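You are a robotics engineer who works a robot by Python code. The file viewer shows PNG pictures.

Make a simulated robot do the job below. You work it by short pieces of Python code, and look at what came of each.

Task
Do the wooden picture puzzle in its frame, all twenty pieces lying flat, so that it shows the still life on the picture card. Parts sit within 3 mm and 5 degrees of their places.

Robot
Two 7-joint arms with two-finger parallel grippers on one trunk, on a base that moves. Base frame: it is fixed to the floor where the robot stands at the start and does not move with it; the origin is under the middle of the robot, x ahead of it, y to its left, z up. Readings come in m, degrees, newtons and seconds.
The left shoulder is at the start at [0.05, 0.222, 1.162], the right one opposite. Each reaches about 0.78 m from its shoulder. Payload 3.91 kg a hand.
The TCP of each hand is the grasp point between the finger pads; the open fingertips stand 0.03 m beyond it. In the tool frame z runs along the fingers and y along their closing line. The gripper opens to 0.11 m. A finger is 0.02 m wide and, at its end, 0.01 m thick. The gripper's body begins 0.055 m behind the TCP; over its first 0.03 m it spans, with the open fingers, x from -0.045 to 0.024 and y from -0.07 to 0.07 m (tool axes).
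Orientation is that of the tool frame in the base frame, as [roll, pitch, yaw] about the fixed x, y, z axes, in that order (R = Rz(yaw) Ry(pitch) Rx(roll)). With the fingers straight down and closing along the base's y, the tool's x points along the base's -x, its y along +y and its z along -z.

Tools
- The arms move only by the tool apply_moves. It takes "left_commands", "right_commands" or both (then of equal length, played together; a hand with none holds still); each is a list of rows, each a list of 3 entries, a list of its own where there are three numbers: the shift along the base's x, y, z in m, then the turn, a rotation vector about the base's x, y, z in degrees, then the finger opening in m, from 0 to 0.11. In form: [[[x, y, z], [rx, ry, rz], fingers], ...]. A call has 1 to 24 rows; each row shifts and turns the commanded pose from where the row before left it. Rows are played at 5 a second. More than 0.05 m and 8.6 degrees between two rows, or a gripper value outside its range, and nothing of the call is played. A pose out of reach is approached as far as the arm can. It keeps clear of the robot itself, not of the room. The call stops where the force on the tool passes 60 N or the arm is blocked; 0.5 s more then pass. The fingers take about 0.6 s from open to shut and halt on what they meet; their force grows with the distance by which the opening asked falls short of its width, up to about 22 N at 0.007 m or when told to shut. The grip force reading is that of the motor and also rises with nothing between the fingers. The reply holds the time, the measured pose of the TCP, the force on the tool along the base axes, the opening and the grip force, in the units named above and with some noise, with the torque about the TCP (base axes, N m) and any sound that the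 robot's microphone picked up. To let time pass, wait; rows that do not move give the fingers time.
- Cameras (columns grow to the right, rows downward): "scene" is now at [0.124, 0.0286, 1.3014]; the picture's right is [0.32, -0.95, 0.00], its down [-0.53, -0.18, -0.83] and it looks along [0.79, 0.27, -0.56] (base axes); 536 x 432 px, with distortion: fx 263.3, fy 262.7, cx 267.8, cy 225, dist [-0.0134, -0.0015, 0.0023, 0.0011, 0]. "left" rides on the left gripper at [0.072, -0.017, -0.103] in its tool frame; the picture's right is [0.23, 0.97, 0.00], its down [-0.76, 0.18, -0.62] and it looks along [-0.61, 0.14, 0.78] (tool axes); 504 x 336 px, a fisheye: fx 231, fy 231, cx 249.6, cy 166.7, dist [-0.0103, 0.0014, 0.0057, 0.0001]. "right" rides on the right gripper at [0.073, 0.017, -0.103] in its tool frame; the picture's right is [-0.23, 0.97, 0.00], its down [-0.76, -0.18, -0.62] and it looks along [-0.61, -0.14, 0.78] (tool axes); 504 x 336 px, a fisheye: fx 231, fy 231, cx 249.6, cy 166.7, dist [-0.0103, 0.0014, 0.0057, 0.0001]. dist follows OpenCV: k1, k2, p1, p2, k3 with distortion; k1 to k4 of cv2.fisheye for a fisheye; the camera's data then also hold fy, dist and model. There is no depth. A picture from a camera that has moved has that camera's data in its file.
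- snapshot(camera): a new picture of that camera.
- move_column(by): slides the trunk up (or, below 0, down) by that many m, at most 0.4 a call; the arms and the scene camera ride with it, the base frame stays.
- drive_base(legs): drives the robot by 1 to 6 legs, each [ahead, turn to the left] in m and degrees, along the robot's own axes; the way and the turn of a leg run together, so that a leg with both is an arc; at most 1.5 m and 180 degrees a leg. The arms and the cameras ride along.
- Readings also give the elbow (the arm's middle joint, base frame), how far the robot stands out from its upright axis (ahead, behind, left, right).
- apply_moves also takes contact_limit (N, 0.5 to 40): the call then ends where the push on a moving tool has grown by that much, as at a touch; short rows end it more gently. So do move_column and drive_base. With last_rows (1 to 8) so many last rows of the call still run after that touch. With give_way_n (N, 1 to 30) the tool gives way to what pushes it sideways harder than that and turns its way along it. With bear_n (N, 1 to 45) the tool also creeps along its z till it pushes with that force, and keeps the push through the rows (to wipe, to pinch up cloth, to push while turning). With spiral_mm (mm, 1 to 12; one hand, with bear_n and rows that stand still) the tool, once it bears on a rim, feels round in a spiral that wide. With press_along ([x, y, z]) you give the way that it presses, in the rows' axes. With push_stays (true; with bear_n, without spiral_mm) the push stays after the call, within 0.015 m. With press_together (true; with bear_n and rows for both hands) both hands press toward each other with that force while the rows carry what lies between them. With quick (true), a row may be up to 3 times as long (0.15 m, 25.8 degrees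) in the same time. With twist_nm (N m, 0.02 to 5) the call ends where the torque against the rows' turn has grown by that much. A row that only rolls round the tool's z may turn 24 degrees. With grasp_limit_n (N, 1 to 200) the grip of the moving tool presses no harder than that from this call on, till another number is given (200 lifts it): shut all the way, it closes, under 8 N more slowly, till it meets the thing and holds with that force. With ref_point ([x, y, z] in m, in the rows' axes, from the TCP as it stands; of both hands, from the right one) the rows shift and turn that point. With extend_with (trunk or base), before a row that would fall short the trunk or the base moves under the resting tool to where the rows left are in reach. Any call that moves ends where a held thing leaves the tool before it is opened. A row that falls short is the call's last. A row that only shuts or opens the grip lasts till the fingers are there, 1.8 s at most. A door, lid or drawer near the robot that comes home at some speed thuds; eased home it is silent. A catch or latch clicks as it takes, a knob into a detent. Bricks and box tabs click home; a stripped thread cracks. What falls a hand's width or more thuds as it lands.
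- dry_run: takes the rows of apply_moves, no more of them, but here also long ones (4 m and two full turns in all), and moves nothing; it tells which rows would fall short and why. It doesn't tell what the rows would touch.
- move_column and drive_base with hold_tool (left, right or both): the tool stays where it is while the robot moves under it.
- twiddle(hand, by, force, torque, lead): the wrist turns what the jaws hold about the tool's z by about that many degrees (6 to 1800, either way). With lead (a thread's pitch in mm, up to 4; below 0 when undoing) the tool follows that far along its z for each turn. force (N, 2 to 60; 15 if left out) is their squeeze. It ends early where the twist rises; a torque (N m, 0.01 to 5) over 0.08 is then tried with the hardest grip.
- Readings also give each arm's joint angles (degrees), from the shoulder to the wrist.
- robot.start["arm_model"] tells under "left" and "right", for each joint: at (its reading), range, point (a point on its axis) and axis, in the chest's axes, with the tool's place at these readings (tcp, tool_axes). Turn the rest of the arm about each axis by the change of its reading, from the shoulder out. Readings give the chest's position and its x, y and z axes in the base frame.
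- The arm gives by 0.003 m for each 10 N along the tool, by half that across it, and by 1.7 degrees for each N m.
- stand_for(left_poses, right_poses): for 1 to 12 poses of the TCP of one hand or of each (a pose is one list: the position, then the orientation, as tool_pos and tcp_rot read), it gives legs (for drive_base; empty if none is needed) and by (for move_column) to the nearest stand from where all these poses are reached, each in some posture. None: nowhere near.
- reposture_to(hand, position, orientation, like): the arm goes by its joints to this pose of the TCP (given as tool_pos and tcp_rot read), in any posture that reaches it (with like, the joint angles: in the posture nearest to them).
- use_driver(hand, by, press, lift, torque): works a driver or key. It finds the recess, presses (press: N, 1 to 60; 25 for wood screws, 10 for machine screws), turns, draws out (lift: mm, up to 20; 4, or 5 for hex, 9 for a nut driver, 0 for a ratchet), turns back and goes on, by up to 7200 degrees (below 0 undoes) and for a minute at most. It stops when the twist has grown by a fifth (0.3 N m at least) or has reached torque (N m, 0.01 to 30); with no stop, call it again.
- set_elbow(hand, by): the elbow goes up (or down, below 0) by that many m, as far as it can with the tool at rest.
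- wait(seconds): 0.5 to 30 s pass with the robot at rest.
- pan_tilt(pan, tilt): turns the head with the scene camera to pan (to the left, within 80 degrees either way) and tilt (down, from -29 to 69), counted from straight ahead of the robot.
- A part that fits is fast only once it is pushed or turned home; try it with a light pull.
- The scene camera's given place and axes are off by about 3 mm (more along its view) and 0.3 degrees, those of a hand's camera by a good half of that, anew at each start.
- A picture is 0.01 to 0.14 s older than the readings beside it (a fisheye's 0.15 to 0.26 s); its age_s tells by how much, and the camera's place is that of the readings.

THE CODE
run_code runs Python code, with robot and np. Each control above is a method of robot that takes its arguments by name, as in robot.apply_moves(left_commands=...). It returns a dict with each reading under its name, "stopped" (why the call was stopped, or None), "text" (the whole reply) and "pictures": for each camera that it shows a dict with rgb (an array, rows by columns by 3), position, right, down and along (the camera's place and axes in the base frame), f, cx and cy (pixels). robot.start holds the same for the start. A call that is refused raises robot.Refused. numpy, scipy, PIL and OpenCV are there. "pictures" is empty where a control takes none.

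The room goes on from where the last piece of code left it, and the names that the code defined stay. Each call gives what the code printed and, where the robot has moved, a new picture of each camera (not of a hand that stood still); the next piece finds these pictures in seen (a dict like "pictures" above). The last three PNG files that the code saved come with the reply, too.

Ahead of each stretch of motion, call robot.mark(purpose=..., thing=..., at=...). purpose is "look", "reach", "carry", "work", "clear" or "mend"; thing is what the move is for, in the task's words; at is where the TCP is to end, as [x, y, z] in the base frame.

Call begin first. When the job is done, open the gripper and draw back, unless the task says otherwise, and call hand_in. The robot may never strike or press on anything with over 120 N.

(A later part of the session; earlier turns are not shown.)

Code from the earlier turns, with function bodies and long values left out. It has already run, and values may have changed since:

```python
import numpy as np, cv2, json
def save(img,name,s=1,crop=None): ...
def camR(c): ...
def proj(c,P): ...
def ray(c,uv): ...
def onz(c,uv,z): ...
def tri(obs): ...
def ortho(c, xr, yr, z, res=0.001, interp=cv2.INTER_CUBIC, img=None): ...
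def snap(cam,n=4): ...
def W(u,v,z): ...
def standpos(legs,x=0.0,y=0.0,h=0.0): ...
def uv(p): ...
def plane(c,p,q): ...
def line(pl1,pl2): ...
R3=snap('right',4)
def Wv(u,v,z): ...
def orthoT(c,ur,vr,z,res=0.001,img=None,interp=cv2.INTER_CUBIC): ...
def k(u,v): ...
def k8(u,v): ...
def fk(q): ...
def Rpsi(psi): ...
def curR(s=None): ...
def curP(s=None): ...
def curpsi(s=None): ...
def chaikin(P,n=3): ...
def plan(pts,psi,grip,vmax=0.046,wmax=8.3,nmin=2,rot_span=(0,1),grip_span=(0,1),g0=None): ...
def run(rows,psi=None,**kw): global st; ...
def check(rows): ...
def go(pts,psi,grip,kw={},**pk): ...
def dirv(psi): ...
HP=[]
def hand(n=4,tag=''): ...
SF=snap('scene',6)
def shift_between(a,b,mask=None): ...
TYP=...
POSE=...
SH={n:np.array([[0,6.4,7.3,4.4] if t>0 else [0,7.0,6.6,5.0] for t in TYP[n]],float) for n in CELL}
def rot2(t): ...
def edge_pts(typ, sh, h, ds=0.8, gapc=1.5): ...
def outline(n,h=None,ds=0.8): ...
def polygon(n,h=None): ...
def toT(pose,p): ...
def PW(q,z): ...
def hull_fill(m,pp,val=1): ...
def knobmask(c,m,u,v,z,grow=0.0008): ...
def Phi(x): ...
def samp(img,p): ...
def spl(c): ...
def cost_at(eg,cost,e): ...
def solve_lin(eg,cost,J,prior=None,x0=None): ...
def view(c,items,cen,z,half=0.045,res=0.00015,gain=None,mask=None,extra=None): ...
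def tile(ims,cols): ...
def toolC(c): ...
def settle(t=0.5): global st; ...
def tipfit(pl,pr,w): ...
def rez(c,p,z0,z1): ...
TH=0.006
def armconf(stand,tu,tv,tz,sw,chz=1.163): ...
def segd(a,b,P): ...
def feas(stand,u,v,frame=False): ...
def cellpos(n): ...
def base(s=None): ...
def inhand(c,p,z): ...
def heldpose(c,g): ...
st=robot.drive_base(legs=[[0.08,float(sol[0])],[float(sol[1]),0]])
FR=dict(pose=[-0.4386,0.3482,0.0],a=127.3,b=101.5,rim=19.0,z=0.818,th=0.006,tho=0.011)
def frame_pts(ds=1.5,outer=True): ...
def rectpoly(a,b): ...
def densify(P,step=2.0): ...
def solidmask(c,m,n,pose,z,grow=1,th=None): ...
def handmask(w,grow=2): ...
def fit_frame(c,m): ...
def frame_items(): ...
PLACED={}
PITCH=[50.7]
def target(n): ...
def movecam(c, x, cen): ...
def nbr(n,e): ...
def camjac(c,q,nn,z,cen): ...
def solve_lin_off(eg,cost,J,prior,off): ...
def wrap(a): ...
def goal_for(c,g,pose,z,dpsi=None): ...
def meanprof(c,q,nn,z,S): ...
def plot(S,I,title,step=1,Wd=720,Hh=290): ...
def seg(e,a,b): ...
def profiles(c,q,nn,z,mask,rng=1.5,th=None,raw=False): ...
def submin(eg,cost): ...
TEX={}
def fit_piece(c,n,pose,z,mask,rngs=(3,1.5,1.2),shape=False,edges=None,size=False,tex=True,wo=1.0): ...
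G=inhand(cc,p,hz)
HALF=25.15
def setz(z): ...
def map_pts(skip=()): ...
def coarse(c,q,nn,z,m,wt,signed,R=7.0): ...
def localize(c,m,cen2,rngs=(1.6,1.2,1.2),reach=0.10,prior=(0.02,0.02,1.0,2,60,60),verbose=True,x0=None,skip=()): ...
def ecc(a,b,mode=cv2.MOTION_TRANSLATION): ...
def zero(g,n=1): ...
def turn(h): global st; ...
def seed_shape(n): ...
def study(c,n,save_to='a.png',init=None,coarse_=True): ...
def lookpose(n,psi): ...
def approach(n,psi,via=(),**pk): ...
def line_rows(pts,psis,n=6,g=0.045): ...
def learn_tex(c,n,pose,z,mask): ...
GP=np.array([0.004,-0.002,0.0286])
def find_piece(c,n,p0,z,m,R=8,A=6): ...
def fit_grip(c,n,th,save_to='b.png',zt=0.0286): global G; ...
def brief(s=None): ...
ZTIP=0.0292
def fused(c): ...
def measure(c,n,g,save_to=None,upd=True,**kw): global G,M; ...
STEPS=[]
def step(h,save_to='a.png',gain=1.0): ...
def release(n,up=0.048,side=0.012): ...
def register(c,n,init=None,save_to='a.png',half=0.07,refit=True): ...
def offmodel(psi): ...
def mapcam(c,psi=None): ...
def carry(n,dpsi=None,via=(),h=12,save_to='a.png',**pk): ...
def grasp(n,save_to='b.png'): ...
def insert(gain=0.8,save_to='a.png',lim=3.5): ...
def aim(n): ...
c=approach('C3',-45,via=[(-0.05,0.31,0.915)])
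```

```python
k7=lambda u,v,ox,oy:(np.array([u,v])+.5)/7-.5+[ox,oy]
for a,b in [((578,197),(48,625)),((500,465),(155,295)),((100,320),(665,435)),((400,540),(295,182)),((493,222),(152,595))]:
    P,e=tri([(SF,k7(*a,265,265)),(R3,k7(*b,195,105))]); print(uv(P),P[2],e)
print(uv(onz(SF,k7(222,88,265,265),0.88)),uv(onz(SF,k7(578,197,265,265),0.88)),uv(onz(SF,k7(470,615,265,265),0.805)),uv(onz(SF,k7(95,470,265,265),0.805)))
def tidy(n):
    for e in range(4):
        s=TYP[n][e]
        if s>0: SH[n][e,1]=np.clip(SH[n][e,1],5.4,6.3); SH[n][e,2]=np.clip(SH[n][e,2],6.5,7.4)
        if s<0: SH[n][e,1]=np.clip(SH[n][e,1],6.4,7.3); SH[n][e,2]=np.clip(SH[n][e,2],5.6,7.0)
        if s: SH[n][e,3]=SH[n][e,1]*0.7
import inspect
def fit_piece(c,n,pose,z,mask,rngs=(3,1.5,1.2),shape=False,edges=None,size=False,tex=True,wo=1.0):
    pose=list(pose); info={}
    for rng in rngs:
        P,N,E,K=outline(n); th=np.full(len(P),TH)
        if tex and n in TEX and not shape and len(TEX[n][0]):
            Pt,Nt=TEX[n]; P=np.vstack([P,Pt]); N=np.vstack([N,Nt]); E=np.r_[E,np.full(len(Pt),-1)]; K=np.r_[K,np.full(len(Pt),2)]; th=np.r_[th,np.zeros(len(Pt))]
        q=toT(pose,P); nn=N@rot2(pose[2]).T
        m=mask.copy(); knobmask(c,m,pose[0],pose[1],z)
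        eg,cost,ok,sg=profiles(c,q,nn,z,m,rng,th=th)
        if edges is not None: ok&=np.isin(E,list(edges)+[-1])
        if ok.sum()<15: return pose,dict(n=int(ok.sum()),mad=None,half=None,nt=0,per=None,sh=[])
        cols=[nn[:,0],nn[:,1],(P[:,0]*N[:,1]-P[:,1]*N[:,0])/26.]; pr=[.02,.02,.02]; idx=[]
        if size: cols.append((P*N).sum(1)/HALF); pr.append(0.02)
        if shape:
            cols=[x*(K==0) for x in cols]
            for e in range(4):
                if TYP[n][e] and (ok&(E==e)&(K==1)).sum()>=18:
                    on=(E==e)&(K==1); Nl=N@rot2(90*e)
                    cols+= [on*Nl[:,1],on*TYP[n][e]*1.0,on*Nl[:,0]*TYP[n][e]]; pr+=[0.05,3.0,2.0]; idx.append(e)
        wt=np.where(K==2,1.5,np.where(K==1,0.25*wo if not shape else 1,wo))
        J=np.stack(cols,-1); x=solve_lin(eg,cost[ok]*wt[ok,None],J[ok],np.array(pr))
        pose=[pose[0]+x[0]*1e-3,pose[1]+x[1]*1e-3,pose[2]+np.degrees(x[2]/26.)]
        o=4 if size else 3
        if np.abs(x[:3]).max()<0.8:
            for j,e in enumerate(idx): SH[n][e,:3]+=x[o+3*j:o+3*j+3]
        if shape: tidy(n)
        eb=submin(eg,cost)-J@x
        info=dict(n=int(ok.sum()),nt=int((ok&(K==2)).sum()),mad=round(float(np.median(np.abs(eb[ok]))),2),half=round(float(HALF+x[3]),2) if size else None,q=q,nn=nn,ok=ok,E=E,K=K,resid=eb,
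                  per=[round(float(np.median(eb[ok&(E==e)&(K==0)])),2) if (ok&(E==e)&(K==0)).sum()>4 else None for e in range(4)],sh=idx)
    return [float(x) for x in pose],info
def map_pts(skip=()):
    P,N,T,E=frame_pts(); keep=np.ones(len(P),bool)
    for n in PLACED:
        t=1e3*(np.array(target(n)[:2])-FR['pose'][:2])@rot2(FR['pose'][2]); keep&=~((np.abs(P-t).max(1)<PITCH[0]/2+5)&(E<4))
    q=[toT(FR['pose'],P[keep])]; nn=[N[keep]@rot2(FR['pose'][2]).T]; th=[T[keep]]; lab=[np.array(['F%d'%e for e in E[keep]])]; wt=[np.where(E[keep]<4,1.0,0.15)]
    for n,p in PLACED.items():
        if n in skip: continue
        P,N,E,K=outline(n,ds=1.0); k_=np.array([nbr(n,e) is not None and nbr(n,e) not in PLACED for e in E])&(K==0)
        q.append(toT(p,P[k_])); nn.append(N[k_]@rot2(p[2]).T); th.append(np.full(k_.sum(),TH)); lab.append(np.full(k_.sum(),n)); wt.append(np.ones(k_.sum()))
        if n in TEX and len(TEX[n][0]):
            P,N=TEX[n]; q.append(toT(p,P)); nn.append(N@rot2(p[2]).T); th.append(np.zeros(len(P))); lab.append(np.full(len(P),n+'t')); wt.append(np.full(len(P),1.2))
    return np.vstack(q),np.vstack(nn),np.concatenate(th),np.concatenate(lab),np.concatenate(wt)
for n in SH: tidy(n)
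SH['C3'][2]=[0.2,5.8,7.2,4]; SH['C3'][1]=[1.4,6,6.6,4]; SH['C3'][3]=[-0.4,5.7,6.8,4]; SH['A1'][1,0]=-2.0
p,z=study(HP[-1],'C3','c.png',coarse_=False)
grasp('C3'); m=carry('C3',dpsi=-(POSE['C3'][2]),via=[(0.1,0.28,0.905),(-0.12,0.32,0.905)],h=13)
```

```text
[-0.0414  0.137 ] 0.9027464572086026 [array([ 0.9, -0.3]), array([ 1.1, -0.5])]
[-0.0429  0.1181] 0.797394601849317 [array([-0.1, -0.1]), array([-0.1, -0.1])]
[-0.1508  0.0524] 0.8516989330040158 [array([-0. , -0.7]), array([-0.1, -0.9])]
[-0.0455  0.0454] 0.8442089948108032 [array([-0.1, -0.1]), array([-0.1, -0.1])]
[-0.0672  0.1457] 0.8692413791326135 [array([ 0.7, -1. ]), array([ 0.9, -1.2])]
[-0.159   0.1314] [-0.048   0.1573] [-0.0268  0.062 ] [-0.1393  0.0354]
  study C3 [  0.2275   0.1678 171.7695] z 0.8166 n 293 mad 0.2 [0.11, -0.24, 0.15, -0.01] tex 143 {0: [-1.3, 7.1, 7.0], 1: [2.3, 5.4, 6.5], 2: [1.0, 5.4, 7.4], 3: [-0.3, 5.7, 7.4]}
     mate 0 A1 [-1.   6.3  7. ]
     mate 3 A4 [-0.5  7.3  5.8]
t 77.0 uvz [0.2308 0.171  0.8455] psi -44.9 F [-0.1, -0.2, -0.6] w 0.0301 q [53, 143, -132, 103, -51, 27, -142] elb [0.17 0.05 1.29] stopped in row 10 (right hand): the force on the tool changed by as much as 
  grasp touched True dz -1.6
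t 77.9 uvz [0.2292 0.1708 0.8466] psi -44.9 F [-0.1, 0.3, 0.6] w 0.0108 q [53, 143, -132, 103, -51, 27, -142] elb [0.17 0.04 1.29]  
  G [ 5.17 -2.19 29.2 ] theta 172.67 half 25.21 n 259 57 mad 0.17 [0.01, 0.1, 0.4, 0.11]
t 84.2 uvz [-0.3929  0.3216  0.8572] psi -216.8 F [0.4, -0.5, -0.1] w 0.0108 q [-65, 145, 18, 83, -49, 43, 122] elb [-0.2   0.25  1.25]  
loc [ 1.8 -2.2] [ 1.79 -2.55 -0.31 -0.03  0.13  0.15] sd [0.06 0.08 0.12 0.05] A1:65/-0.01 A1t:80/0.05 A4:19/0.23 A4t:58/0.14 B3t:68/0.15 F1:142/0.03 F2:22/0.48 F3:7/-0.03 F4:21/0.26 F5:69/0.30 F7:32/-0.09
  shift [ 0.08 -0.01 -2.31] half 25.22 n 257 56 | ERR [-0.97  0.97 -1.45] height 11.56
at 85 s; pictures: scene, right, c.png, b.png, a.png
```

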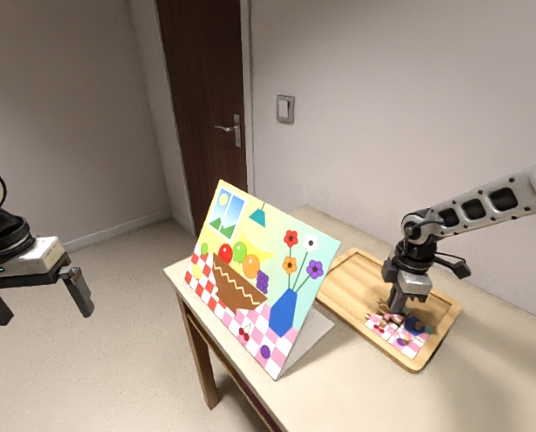

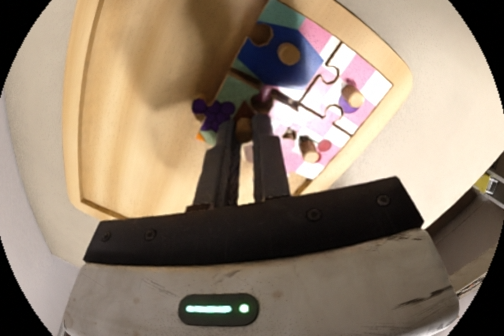

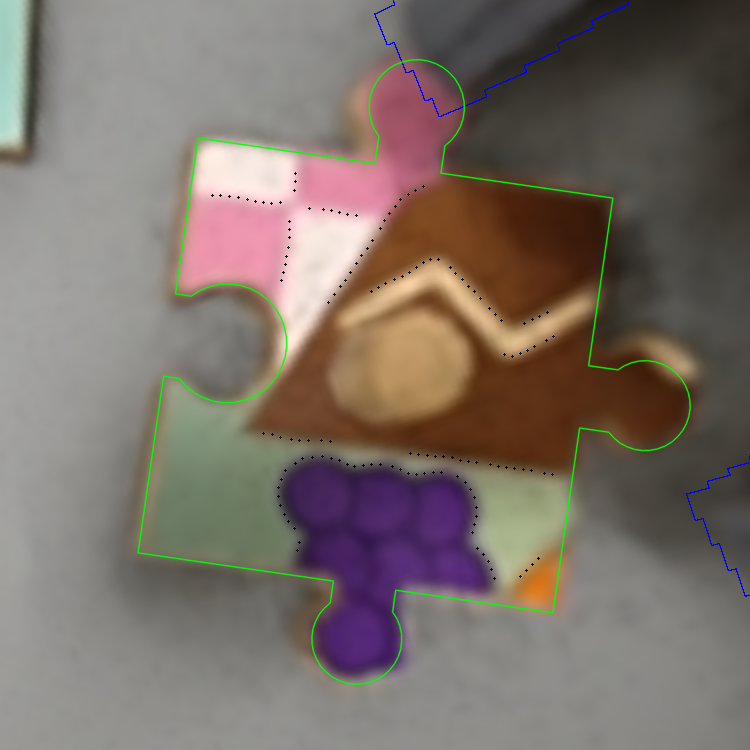

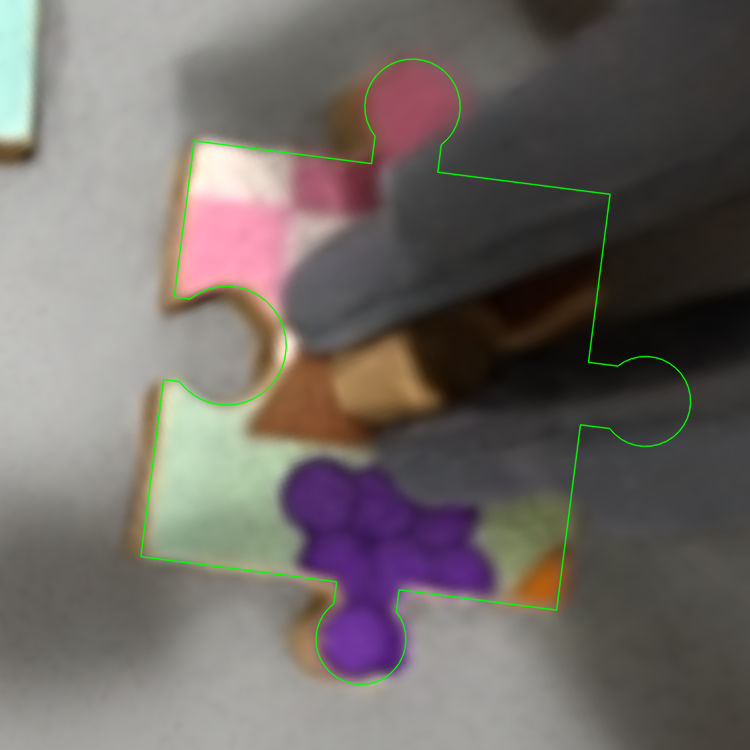

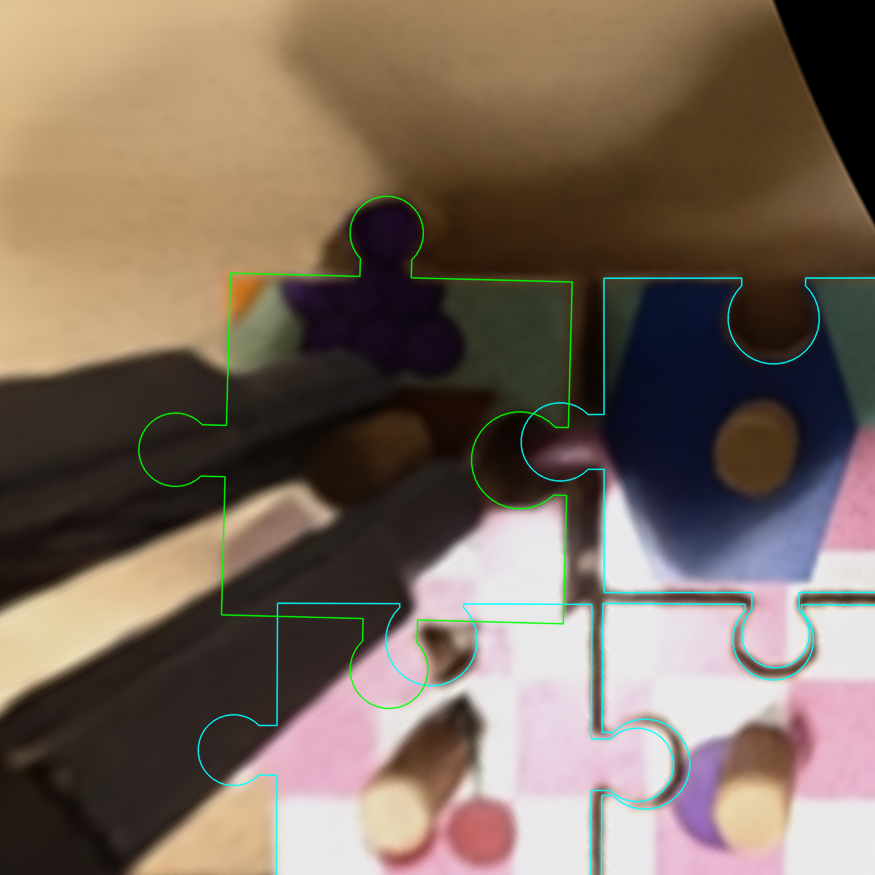

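```python
def logview(c,items,cen,z,half=0.04,res=0.00011):
    d=dict(c); im=np.log(np.clip(c['rgb'],0,255)+8); mu=cv2.GaussianBlur(im.mean(-1),(0,0),5)[...,None]
    d['rgb']=np.clip(128+(im-0.8*mu-0.2*mu.mean())*110,0,255).astype(np.float32); return view(d,items,cen,z,half=half,res=res,gain=1.0)
cg=HP[-2]; ch=HP[-1]
tp,tR=toolC(cg); P=tp+tR@np.r_[GP[:2],ZTIP]; m_=handmask(0.011,1)
p1,i=fit_piece(cg,'C3',find_piece(cg,'C3',list(uv(P))+[172],P[2],m_,4,4),P[2],m_,rngs=(1.5,1.2,1.2),size=True)
G0=inhand(cg,p1,P[2]); G0['name']='C3'
# same pixels, second picture put in the first one's camera
ch2=dict(cg); ch2['rgb']=ch['rgb']; ch2.pop('_s',None)
save(np.hstack([logview(cg,[('C3',p1,P[2])],p1,P[2]),logview(ch2,[('C3',p1,P[2])],p1,P[2])]),'a.png')
for kw in (dict(tex=False),dict(wo=0.02),dict()):
    for c_ in (cg,ch2):
        p2,i=fit_piece(c_,'C3',p1,P[2],m_,rngs=(1.2,1.2),**kw); print(kw,np.round((np.array(p2)-p1)*[1e3,1e3,1],2),i['per'],i['mad'])
```

```text
{'tex': False} [0.08 0.25 0.58] [0.05, 0.19, 0.28, 0.1] 0.2
{'tex': False} [ 0.07  0.44 -2.02] [0.05, 0.19, -0.13, 0.05] 0.31
{'wo': 0.02} [-0.02 -0.08 -0.22] [0.06, 0.17, 0.48, 0.18] 0.2
{'wo': 0.02} [-0.03 -0.07 -2.75] [-0.0, -0.02, -0.06, 0.36] 0.27
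{} [0. 0. 0.] [0.07, 0.17, 0.47, 0.17] 0.18
{} [-0.08  0.   -2.4 ] [-0.03, -0.06, -0.01, 0.38] 0.23
at 85 s; pictures: a.png
```

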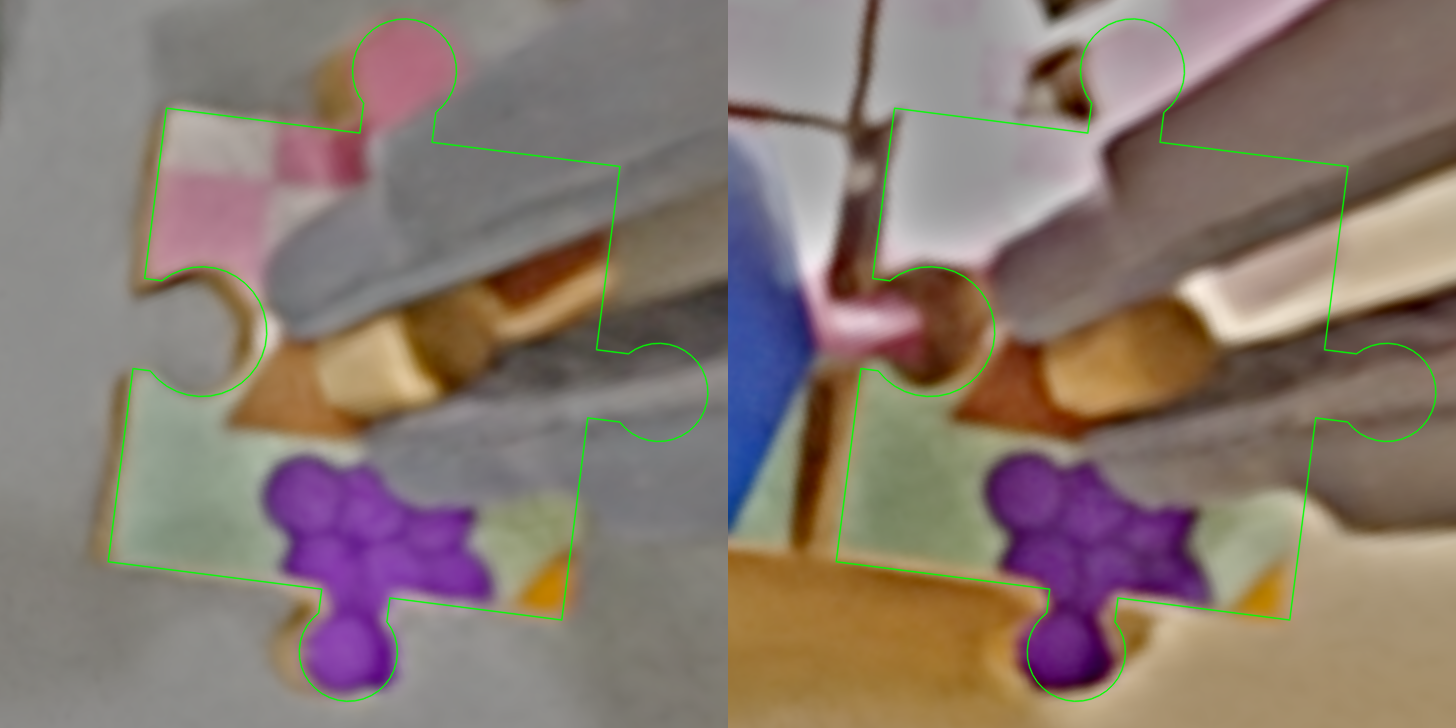

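```python
def step(h,save_to='a.png',gain=0.8):
    n=M['n']; goal,psi=goal_for(M['cc'],G,aim(n),FR['z']+h*1e-3); d=goal-curP(); da=psi-curpsi()
    L=np.linalg.norm(d[:2]); d[:2]*=max(gain,1-0.001/max(L,1e-6)); k_=max(1,int(np.ceil(np.linalg.norm(d)/0.003)))
    run([[[float(x) for x in d/k_],[0,0,float(da/k_)],0.0]]*k_)
    settle(); e0=M['err']; m=measure(hand(8,n+' step'),n,G,save_to); STEPS.append((e0,d*1e3,m['err'])); return m
m=step(8.0)
```

```text
t 85.5 uvz [-0.3925  0.321   0.8526] psi -215.3 F [0.4, -0.2, 0.2] w 0.0108 q [-66, 143, 21, 83, -53, 44, 123] elb [-0.19  0.25  1.24]  
loc [ 2.  -3.5] [ 2.38 -3.38  0.52 -0.05  0.02  0.1 ] sd [0.07 0.08 0.12 0.05] A1:31/-0.09 A1t:79/0.01 A4:19/0.02 A4t:57/-0.12 B3t:67/0.20 F1:141/0.02 F2:23/0.37 F3:2/0.19 F4:22/0.11 F5:69/0.25 F7:30/-0.13
  shift [ 0.1  -0.05  0.16] half 25.27 n 257 56 | ERR [ 0.08 -0.61 -0.09] height 8.17
at 86 s; pictures: scene, right, a.png
```

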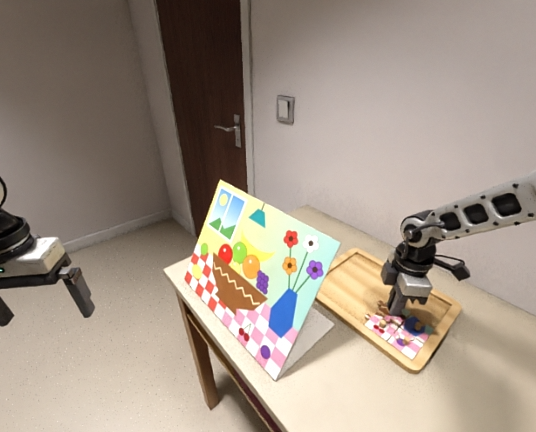

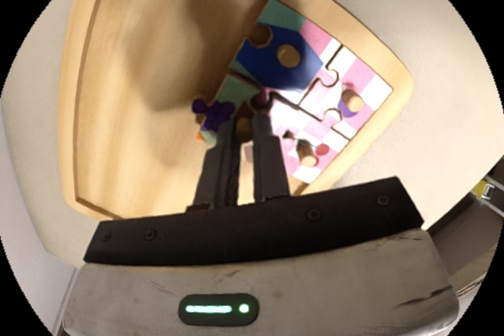

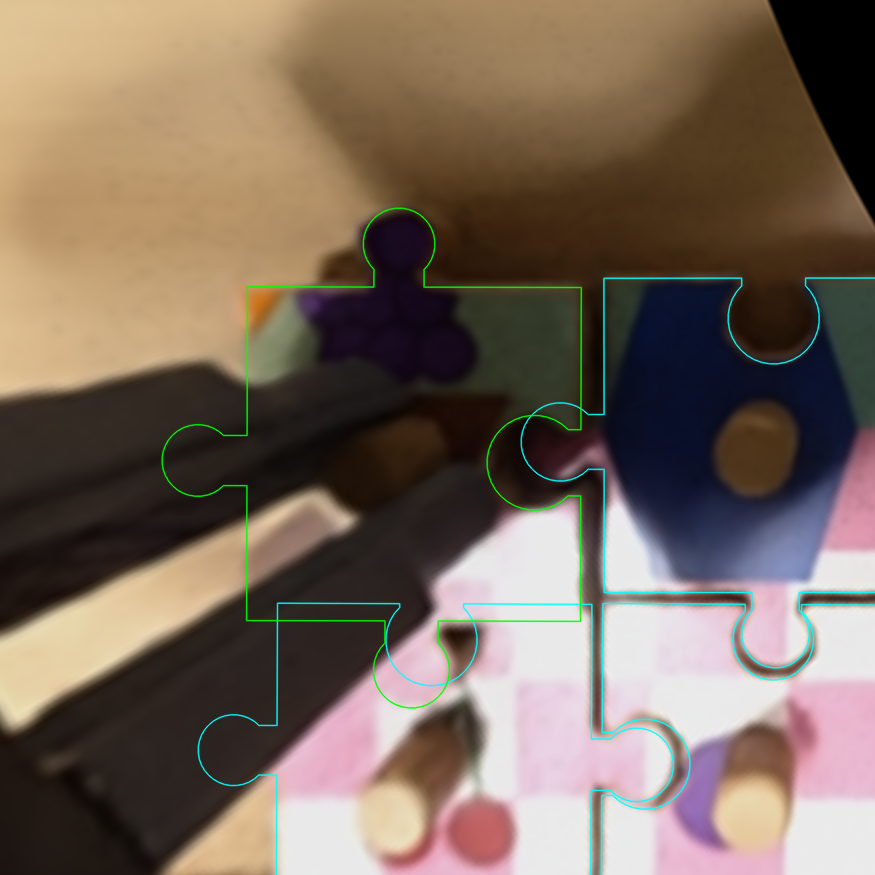

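```python
m=insert()
```

```text
t 87.3 uvz [-0.3919  0.3215  0.8514] psi -215.3 F [0.3, 0.2, 0.1] w 0.0108 q [-66, 144, 20, 83, -52, 43, 122] elb [-0.19  0.25  1.24] stopped in row 4 (right hand): the force on the tool changed by as much as  
  sank 1.2 of 8.2
loc [ 2.  -3.2] [ 2.31 -3.21  0.29 -0.01  0.04  0.11] sd [0.07 0.08 0.13 0.06] A1:32/-0.04 A1t:82/0.00 A4:19/0.13 A4t:58/-0.17 B3t:67/0.15 F1:141/0.03 F2:21/0.72 F4:23/0.19 F5:69/0.27 F7:29/-0.05
  shift [ 0.01 -0.02 -0.42] half 25.33 n 257 56 | ERR [ 0.52  0.11 -0.28] height 6.74
  F [0.0, 0.0, -1.0] [0.0, -0.01, 0.0]
at 88 s; pictures: scene, a.png
```

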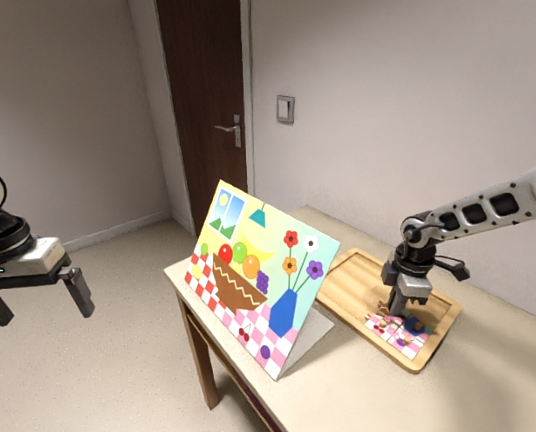

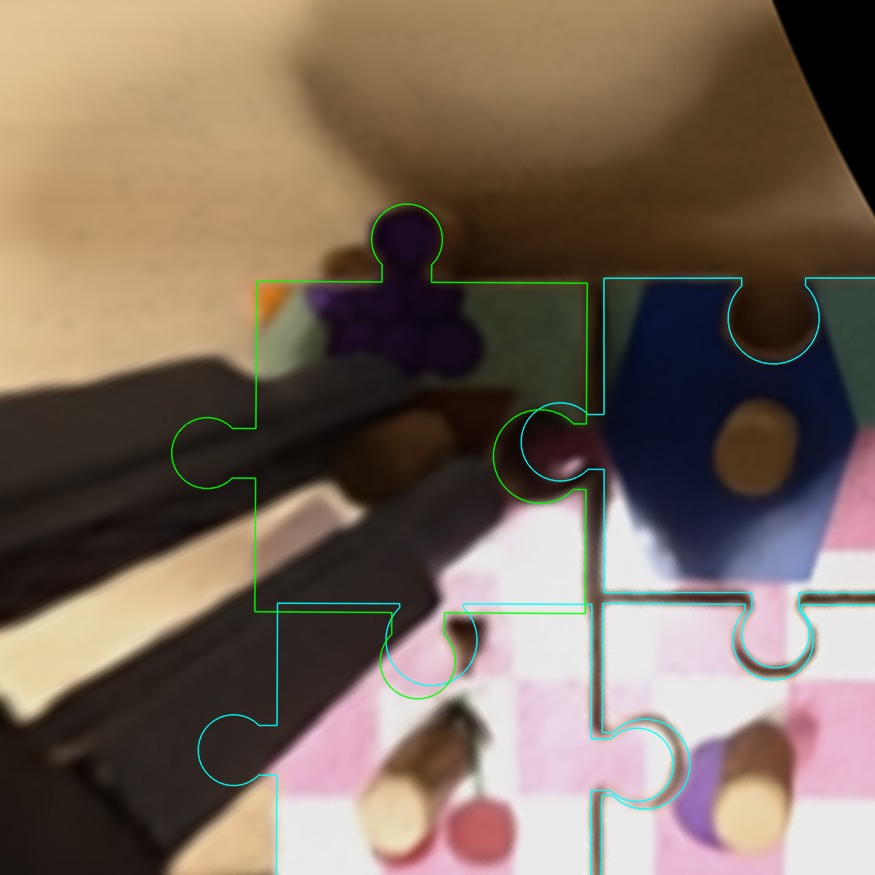

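```python
m=insert(1.1)
```

```text
t 89.5 uvz [-0.3921  0.3215  0.8512] psi -215.0 F [-0.4, 0.4, -0.8] w 0.0108 q [-66, 144, 20, 83, -52, 43, 121] elb [-0.19  0.25  1.24] stopped in row 6 (right hand): the force on the tool changed by as much as  
  sank 0.2 of 6.7
loc [ 1.8 -2.5] [ 2.32 -2.3   1.11 -0.17 -0.16  0.02] sd [0.08 0.09 0.14 0.08] A1:32/0.01 A1t:82/-0.04 A4:19/-0.13 A4t:57/0.06 B3t:67/0.07 F1:140/-0.04 F2:21/1.20 F3:1/0.29 F4:23/0.26 F5:68/0.22 F7:29/-0.01
  shift [-0.06  0.04 -0.53] half 25.25 n 257 56 | ERR [ 0.07  0.19 -0.22] height 6.64
  F [-0.1, -0.1, -0.1] [0.02, 0.0, 0.03]
at 90 s; pictures: scene, a.png
```

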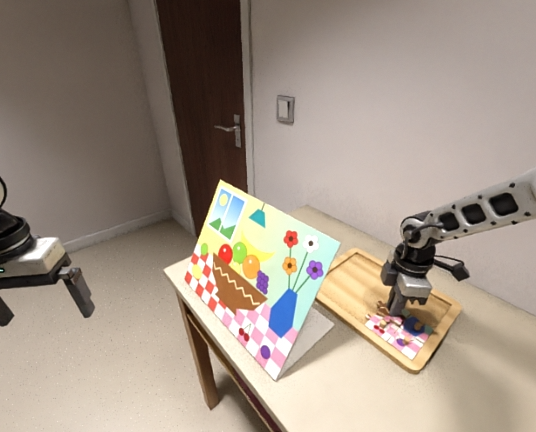

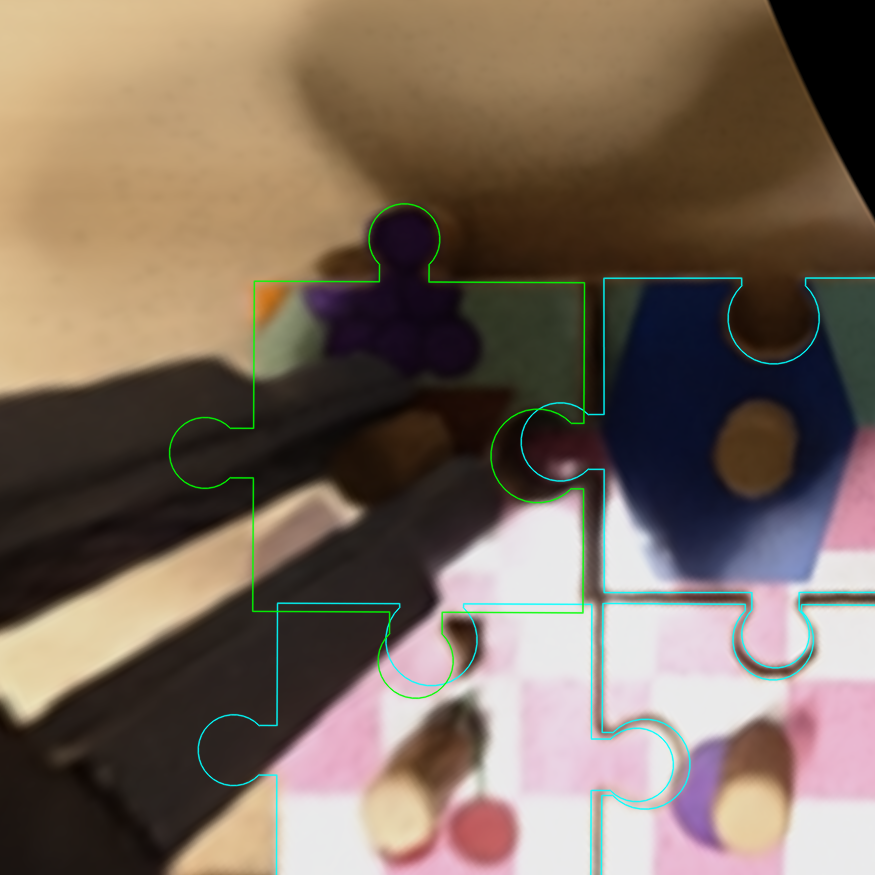

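```python
def refit_nbrs(cc,n,hp,hz,names=None,update=False):
    m=handmask(0.011,1); solidmask(cc,m,n,hp,hz,1)
    for a,b in PLACED.items(): knobmask(cc,m,b[0],b[1],FR['z'],0.0015)
    for b in names or [x for x in [nbr(n,k_) for k_ in range(4)] if x in PLACED]:
        pb,ib=fit_piece(cc,b,PLACED[b],FR['z'],m,rngs=(1.5,1.2)); t=target(b)
        f=lambda p,t:np.round([1e3*(p[0]-t[0]),1e3*(p[1]-t[1]),wrap(p[2]-t[2])],2)
        print('     nbr',b,'moved',f(pb,PLACED[b]),'dev',f(pb,t),'n',ib['n'],ib['nt'],ib['per'])
        if update and ib['n']>120: PLACED[b]=pb
for c_ in HP[-4:]:
    print(c_['tag']); Gs=dict(G); m=measure(c_,'C3',G,upd=False); refit_nbrs(m['cc'],'C3',m['p'],m['hz'],['A4','A1','B3'])
save(logview(m['cc'],[],np.array(target('C3')[:2])+[0.015,-0.015],FR['z'],half=0.055,res=0.0001),'a.png')
save(m['cc']['rgb']*np.float32(1.0),'b.png',8,(180,40,340,180))
```

```text
C3 hover
loc [ 1.8 -2.2] [ 1.8  -2.57 -0.35 -0.04  0.16  0.16] sd [0.06 0.08 0.12 0.05] A1:65/-0.02 A1t:79/0.05 A4:20/0.18 A4t:57/0.19 B3t:68/0.14 F1:142/0.01 F2:22/0.44 F3:6/-0.06 F4:21/0.23 F5:69/0.30 F7:32/-0.13
  shift [-0.02  0.02  0.33] half 25.22 n 258 57 | ERR [-0.96  0.95 -1.53] height 11.52
     nbr A4 moved [ 0.15 -0.02  0.12] dev [-0.28 -0.39 -0.07] n 227 60 [0.03, None, 0.36, 0.1]
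     nbr A1 moved [-0.01 -0.09 -0.12] dev [ 0.6   0.37 -0.05] n 316 79 [0.02, 0.03, 0.23, 0.02]
     nbr B3 moved [ 0.07 -0.15  0.17] dev [ 0.37 -0.6  -0.16] n 348 73 [0.18, -0.03, 0.07, 0.06]
C3 step
loc [ 2.  -3.2] [ 2.37 -3.34  0.53 -0.05  0.01  0.09] sd [0.07 0.08 0.12 0.05] A1:31/-0.06 A1t:79/0.01 A4:19/0.04 A4t:58/-0.13 B3t:67/0.19 F1:141/0.00 F2:23/0.43 F3:2/0.22 F4:22/0.11 F5:69/0.26 F7:30/-0.15
  shift [ 0.07 -0.03  0.51] half 25.28 n 257 56 | ERR [ 0.11 -0.59 -0.06] height 8.17
     nbr A4 moved [ 0.05 -0.1   0.04] dev [-0.37 -0.47 -0.15] n 217 59 [0.05, None, 0.1, 0.01]
     nbr A1 moved [-0.04 -0.11 -0.01] dev [0.57 0.35 0.07] n 281 79 [0.03, 0.06, None, 0.05]
     nbr B3 moved [ 0.02 -0.11  0.06] dev [ 0.32 -0.56 -0.27] n 345 73 [0.13, -0.1, 0.06, -0.03]
C3 in
loc [ 2.  -3.2] [ 2.31 -3.21  0.29 -0.01  0.04  0.11] sd [0.07 0.08 0.13 0.06] A1:32/-0.04 A1t:82/0.00 A4:19/0.13 A4t:58/-0.17 B3t:67/0.15 F1:141/0.03 F2:21/0.72 F4:23/0.19 F5:69/0.27 F7:29/-0.05
  shift [ 0.03 -0.04  0.04] half 25.34 n 257 56 | ERR [ 0.52  0.09 -0.51] height 6.74
     nbr A4 moved [ 0.11 -0.26  0.08] dev [-0.32 -0.63 -0.11] n 220 61 [0.05, None, 0.25, 0.03]
     nbr A1 moved [-0.   -0.12 -0.04] dev [0.6  0.34 0.04] n 282 80 [0.03, 0.06, None, 0.01]
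     nbr B3 moved [ 0.1  -0.22  0.24] dev [ 0.4  -0.67 -0.09] n 346 72 [0.13, -0.01, 0.09, 0.0]
C3 in
loc [ 1.8 -2.5] [ 2.32 -2.31  1.11 -0.17 -0.15  0.02] sd [0.08 0.09 0.14 0.08] A1:32/0.01 A1t:81/-0.04 A4:19/-0.14 A4t:57/0.06 B3t:67/0.06 F1:140/-0.03 F2:21/1.20 F3:1/0.29 F4:23/0.25 F5:68/0.21 F7:29/-0.01
  shift [-0.03  0.02 -0.27] half 25.25 n 257 56 | ERR [ 0.03  0.2  -0.49] height 6.64
     nbr A4 moved [ 0.3  0.  -0.3] dev [-0.12 -0.37 -0.49] n 220 61 [0.03, None, 0.06, 0.08]
     nbr A1 moved [-0.05 -0.14  0.12] dev [0.55 0.32 0.2 ] n 282 80 [0.0, 0.09, None, 0.04]
     nbr B3 moved [ 0.19 -0.23  0.11] dev [ 0.49 -0.68 -0.22] n 345 71 [0.06, 0.01, 0.42, 0.01]
at 90 s; pictures: a.png, b.png
```

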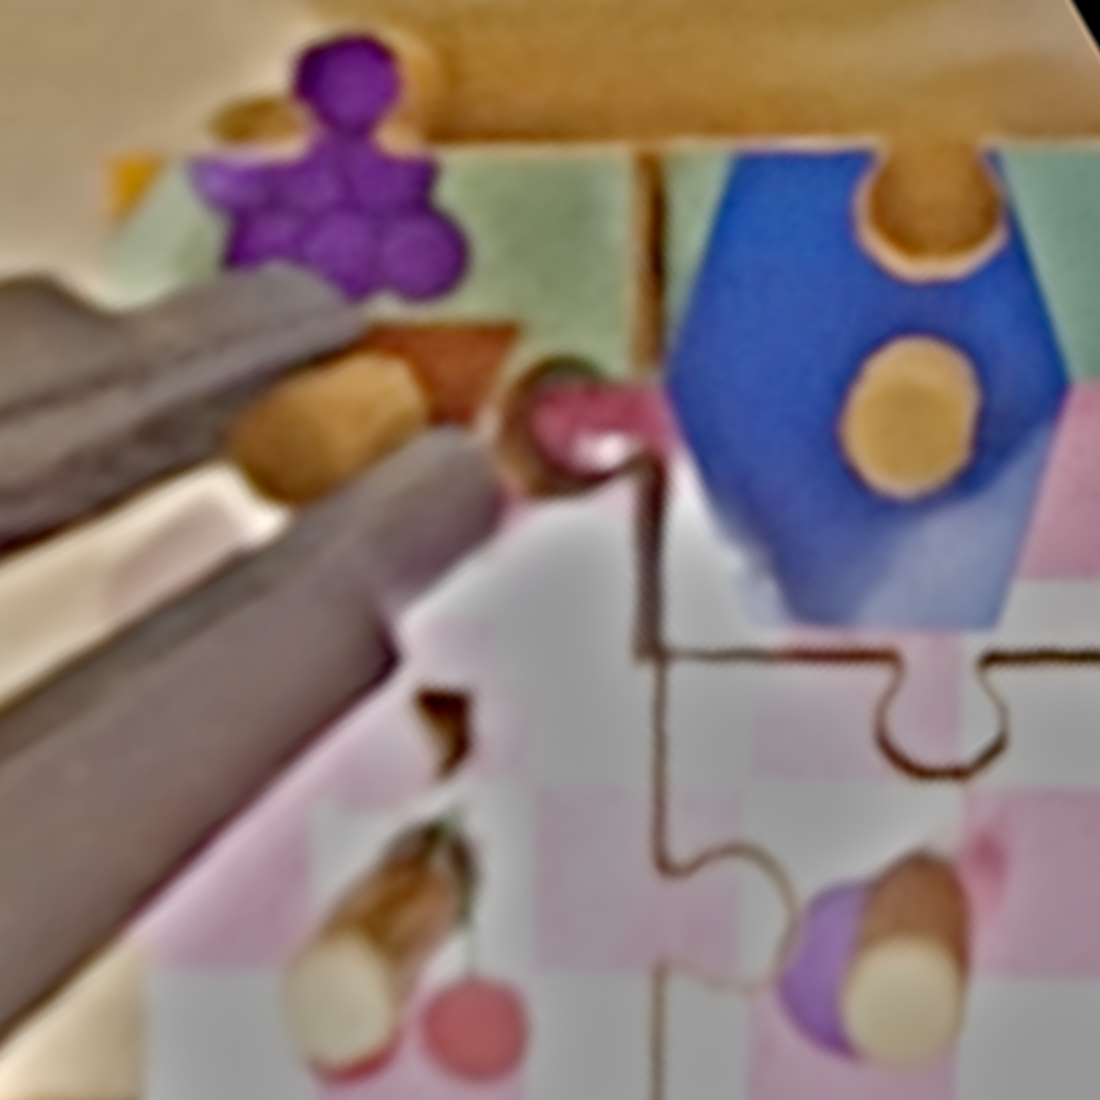

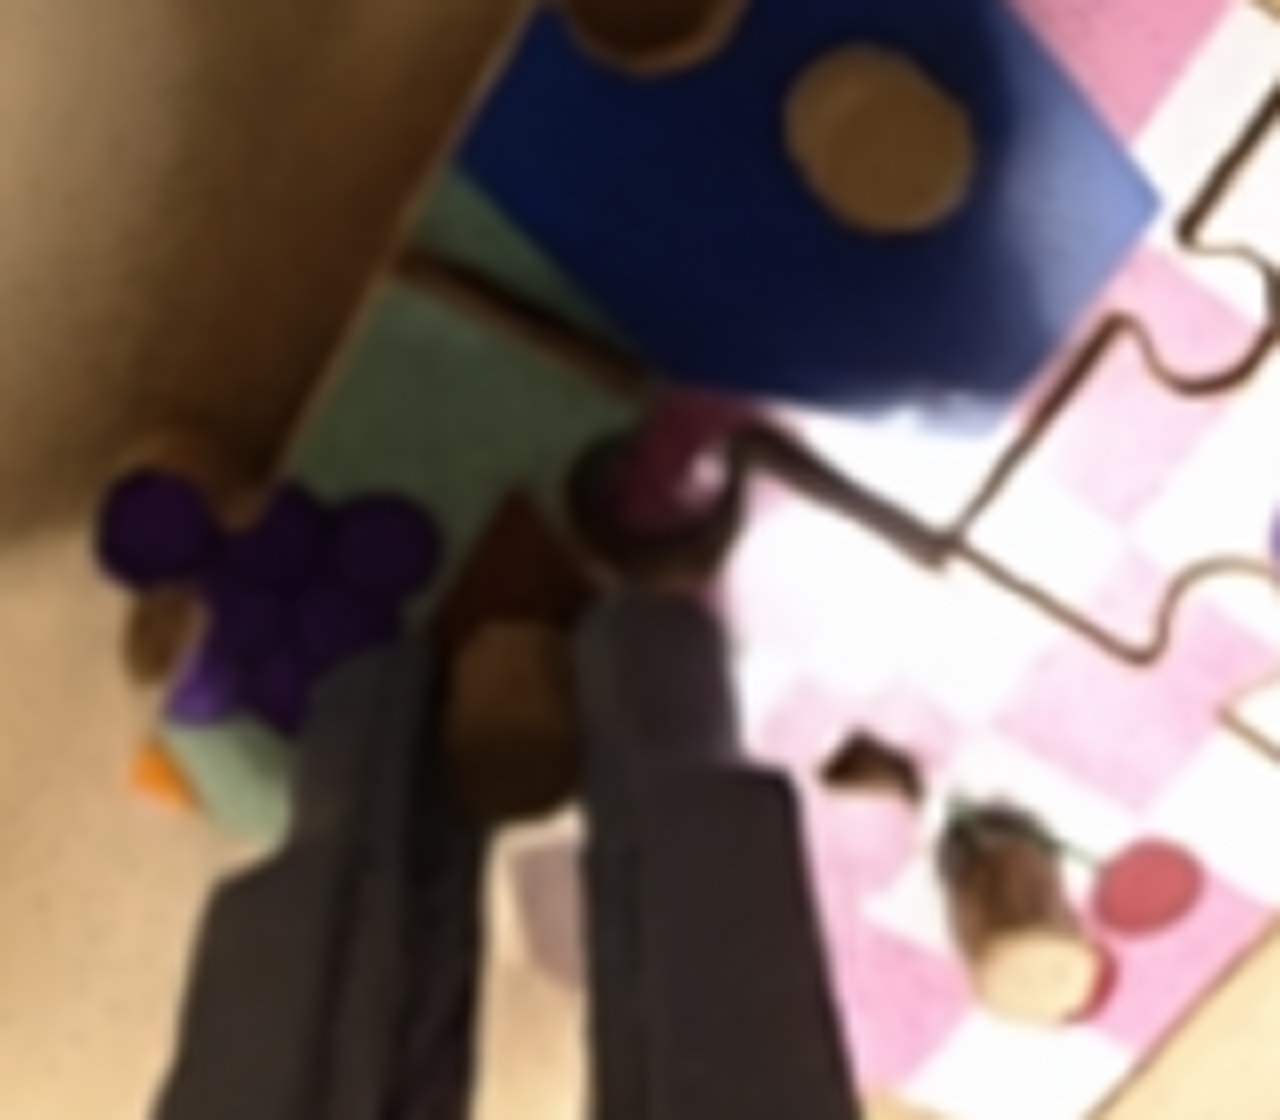

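```python
PLACED['B3']=[target('B3')[0]+0.00035,target('B3')[1]-0.0005,-0.2]; PLACED['A1']=[target('A1')[0]+0.00058,target('A1')[1]+0.00037,0.0]
def devs(): return {b:np.round([1e3*(p[0]-target(b)[0]),1e3*(p[1]-target(b)[1]),wrap(p[2]-target(b)[2])],2).tolist() for b,p in PLACED.items()}
for c_ in HP[-3:]:
    m=measure(c_,'C3',G,upd=False,skip=('A4',)); refit_nbrs(m['cc'],'C3',m['p'],m['hz'],['A4','A1','B3'])
    print('   C3 dev',np.round((np.array(m['p'])-target('C3'))*[1e3,1e3,1],2))
S=np.arange(-5,6,0.1); ims=[]
for c_ in HP[-3:]:
    m=measure(c_,'C3',G,upd=False,skip=('A4',),verbose=False); p=PLACED['B3']
    for a,b in ((12,22),(-22,-12)):
        R=rot2(180); ys=np.arange(a,b,0.3); q=toT(p,np.stack([np.full_like(ys,HALF),ys],-1)@R.T); nn=np.tile(rot2(p[2])@R@[1,0],(len(ys),1))
        I,tt=meanprof(m['cc'],q,nn,FR['z'],S); ims.append(plot(S,I,'B3 left seam %d'%a))
save(tile(ims,2),'a.png')
```

```text
loc [ 2.  -3.5] [ 2.34 -3.39  0.54 -0.09  0.01  0.08] sd [0.08 0.08 0.15 0.06] A1:31/-0.05 A1t:79/-0.00 B3t:67/0.11 F1:141/0.01 F2:23/0.50 F3:2/0.19 F4:22/0.06 F5:69/0.25 F7:30/-0.10
  shift [ 0.08 -0.03  0.52] half 25.28 n 257 56 | ERR [ 0.09 -0.61 -0.07] height 8.19
     nbr A4 moved [-0.02 -0.15  0.01] dev [-0.45 -0.52 -0.19] n 217 59 [0.06, None, 0.09, 0.01]
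     nbr A1 moved [-0.06 -0.1   0.05] dev [0.52 0.27 0.08] n 281 79 [0.04, 0.06, None, 0.05]
     nbr B3 moved [-0.08 -0.17 -0.07] dev [ 0.27 -0.67 -0.24] n 346 73 [0.11, -0.09, 0.09, -0.06]
   C3 dev [ 0.25 -0.62 -0.1 ]
loc [ 2.  -3.2] [ 2.25 -3.21  0.36 -0.04  0.    0.1 ] sd [0.08 0.09 0.16 0.07] A1:32/0.00 A1t:82/-0.02 B3t:67/0.07 F1:141/-0.00 F2:20/0.80 F3:1/-0.24 F4:23/0.13 F5:69/0.27 F7:29/-0.01
  shift [ 0.03 -0.03  0.03] half 25.34 n 257 56 | ERR [ 0.47  0.12 -0.53] height 6.80
     nbr A4 moved [-0.02 -0.37  0.07] dev [-0.44 -0.74 -0.12] n 220 61 [0.05, None, 0.28, 0.01]
     nbr A1 moved [-0.04 -0.09 -0.02] dev [0.54 0.28 0.  ] n 282 80 [0.03, 0.08, None, 0.01]
     nbr B3 moved [-0.05 -0.26  0.04] dev [ 0.3  -0.76 -0.13] n 346 72 [0.16, 0.01, 0.11, 0.03]
   C3 dev [ 0.63  0.11 -0.57]
loc [ 2.  -2.5] [ 2.33 -2.38  0.93 -0.22 -0.04 -0.03] sd [0.08 0.1  0.18 0.08] A1:32/0.00 A1t:81/-0.02 B3t:66/0.04 F1:140/-0.02 F2:21/1.20 F4:23/0.21 F5:68/0.22 F7:29/-0.13
  shift [-0.04  0.01 -0.26] half 25.25 n 257 56 | ERR [ 0.05  0.14 -0.51] height 6.47
     nbr A4 moved [ 0.37  0.2  -0.32] dev [-0.06 -0.17 -0.51] n 220 61 [0.02, None, -0.04, 0.09]
     nbr A1 moved [-0.02 -0.1   0.12] dev [0.56 0.27 0.15] n 282 80 [0.0, 0.06, None, 0.03]
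     nbr B3 moved [ 0.11 -0.16 -0.12] dev [ 0.46 -0.66 -0.3 ] n 345 71 [0.04, -0.03, 0.35, -0.07]
   C3 dev [ 0.21  0.12 -0.54]
  shift [ 0.08 -0.03  0.52] half 25.28 n 257 56 | ERR [ 0.09 -0.61 -0.07] height 8.19
  shift [ 0.03 -0.03  0.03] half 25.34 n 257 56 | ERR [ 0.47  0.12 -0.53] height 6.80
  shift [-0.04  0.01 -0.26] half 25.25 n 257 56 | ERR [ 0.05  0.14 -0.51] height 6.47
at 90 s; pictures: a.png
```

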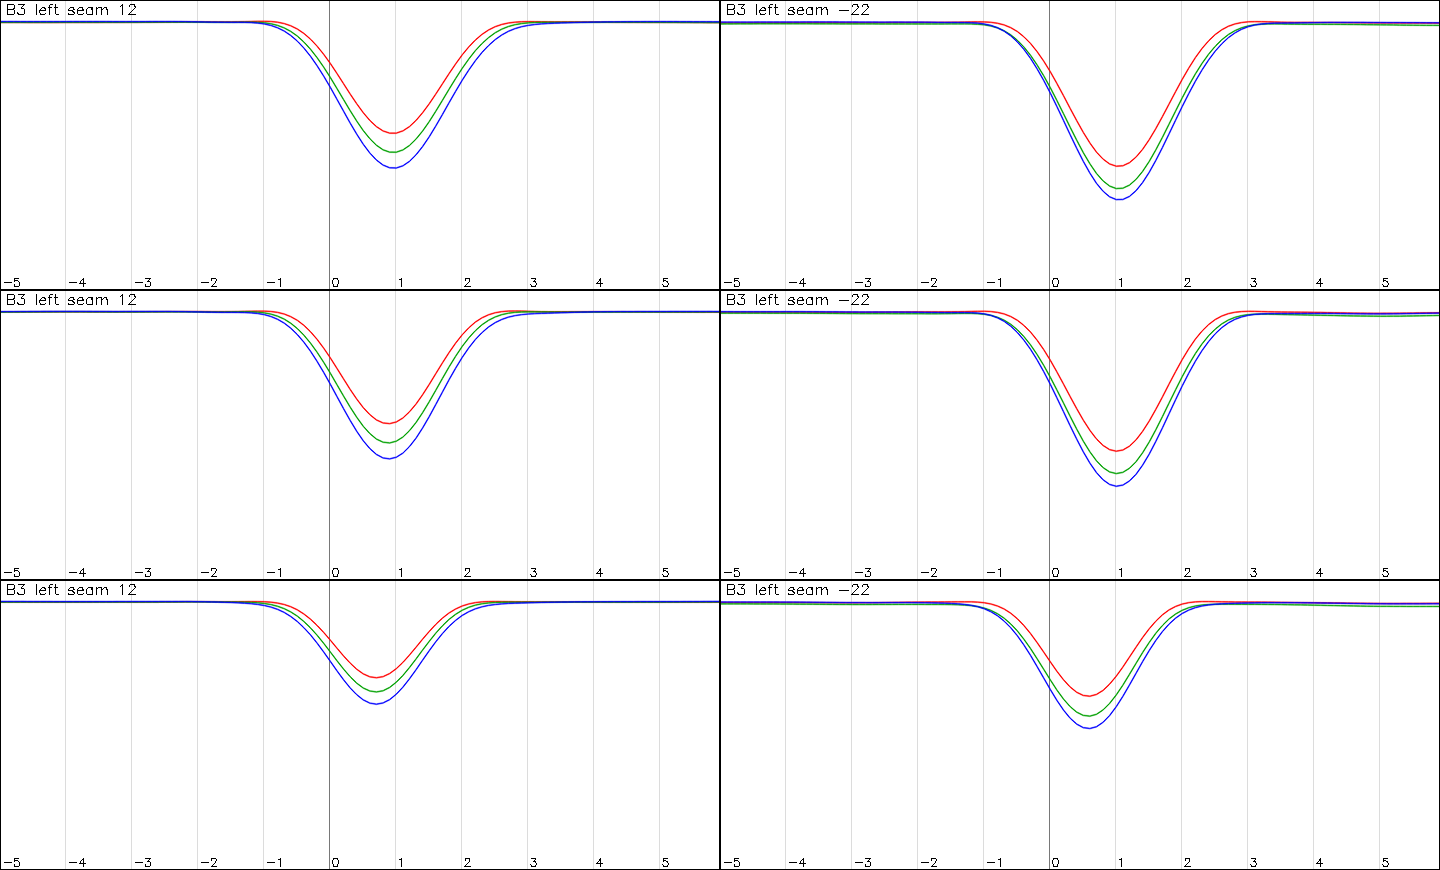

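```python
PLACED['A4']=[target('A4')[0]+0.00005,target('A4')[1]-0.00025,-0.5]
m=measure(HP[-1],'C3',G)
m=insert(0.8,lim=5)
refit_nbrs(m['cc'],'C3',m['p'],m['hz'],['A4','A1','B3'])
```

```text
loc [ 2.  -2.5] [ 2.34 -2.45  1.02 -0.15 -0.03  0.02] sd [0.07 0.09 0.15 0.08] A1:32/0.02 A1t:81/-0.01 A4:19/0.08 A4t:59/-0.00 B3t:66/0.05 F1:140/-0.01 F2:21/1.20 F4:23/0.25 F5:68/0.25 F7:29/-0.11
  shift [-0.04  0.01 -0.27] half 25.27 n 257 56 | ERR [-0.13  0.   -0.26] height 6.56
t 91.9 uvz [-0.3931  0.3203  0.845 ] psi -215.0 F [0.1, 2.3, 4.2] w 0.0108 q [-67, 146, 17, 82, -48, 40, 120] elb [-0.21  0.25  1.25]  ['right hand out of reach, approached as far as the arm can: row 9 (row 9: joint 1, 2 at its end (1 is at the shoulder); short by 0.003 m and 0.0 degrees)']
  sank 4.7 of 6.6
loc [ 3.2 -2.8] [ 3.53 -2.48 -0.02 -0.2  -0.43 -0.12] sd [0.07 0.08 0.13 0.07] A1:32/-0.12 A1t:75/-0.06 A4:16/-0.20 A4t:56/-0.02 B3t:67/0.05 F1:141/-0.08 F2:18/0.04 F4:23/0.35 F5:67/0.15 F7:25/-0.01
  shift [-0.25  0.17 -0.78] half 25.18 n 254 54 | ERR [ 0.34 -0.16 -0.75] height -0.31
  F [0.4, 1.9, 3.6] [-0.03, -0.04, 0.02]
     nbr A4 moved [-0.07  0.38  0.08] dev [-0.02  0.13 -0.4 ] n 214 62 [-0.06, None, -0.29, -0.05]
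     nbr A1 moved [-0.01 -0.23  0.53] dev [0.57 0.14 0.55] n 270 70 [0.0, -0.06, None, -0.06]
     nbr B3 moved [ 0.12  0.12 -0.2 ] dev [ 0.47 -0.38 -0.38] n 345 71 [0.04, -0.22, 0.36, 0.13]
at 92 s; pictures: scene, right, a.png
```

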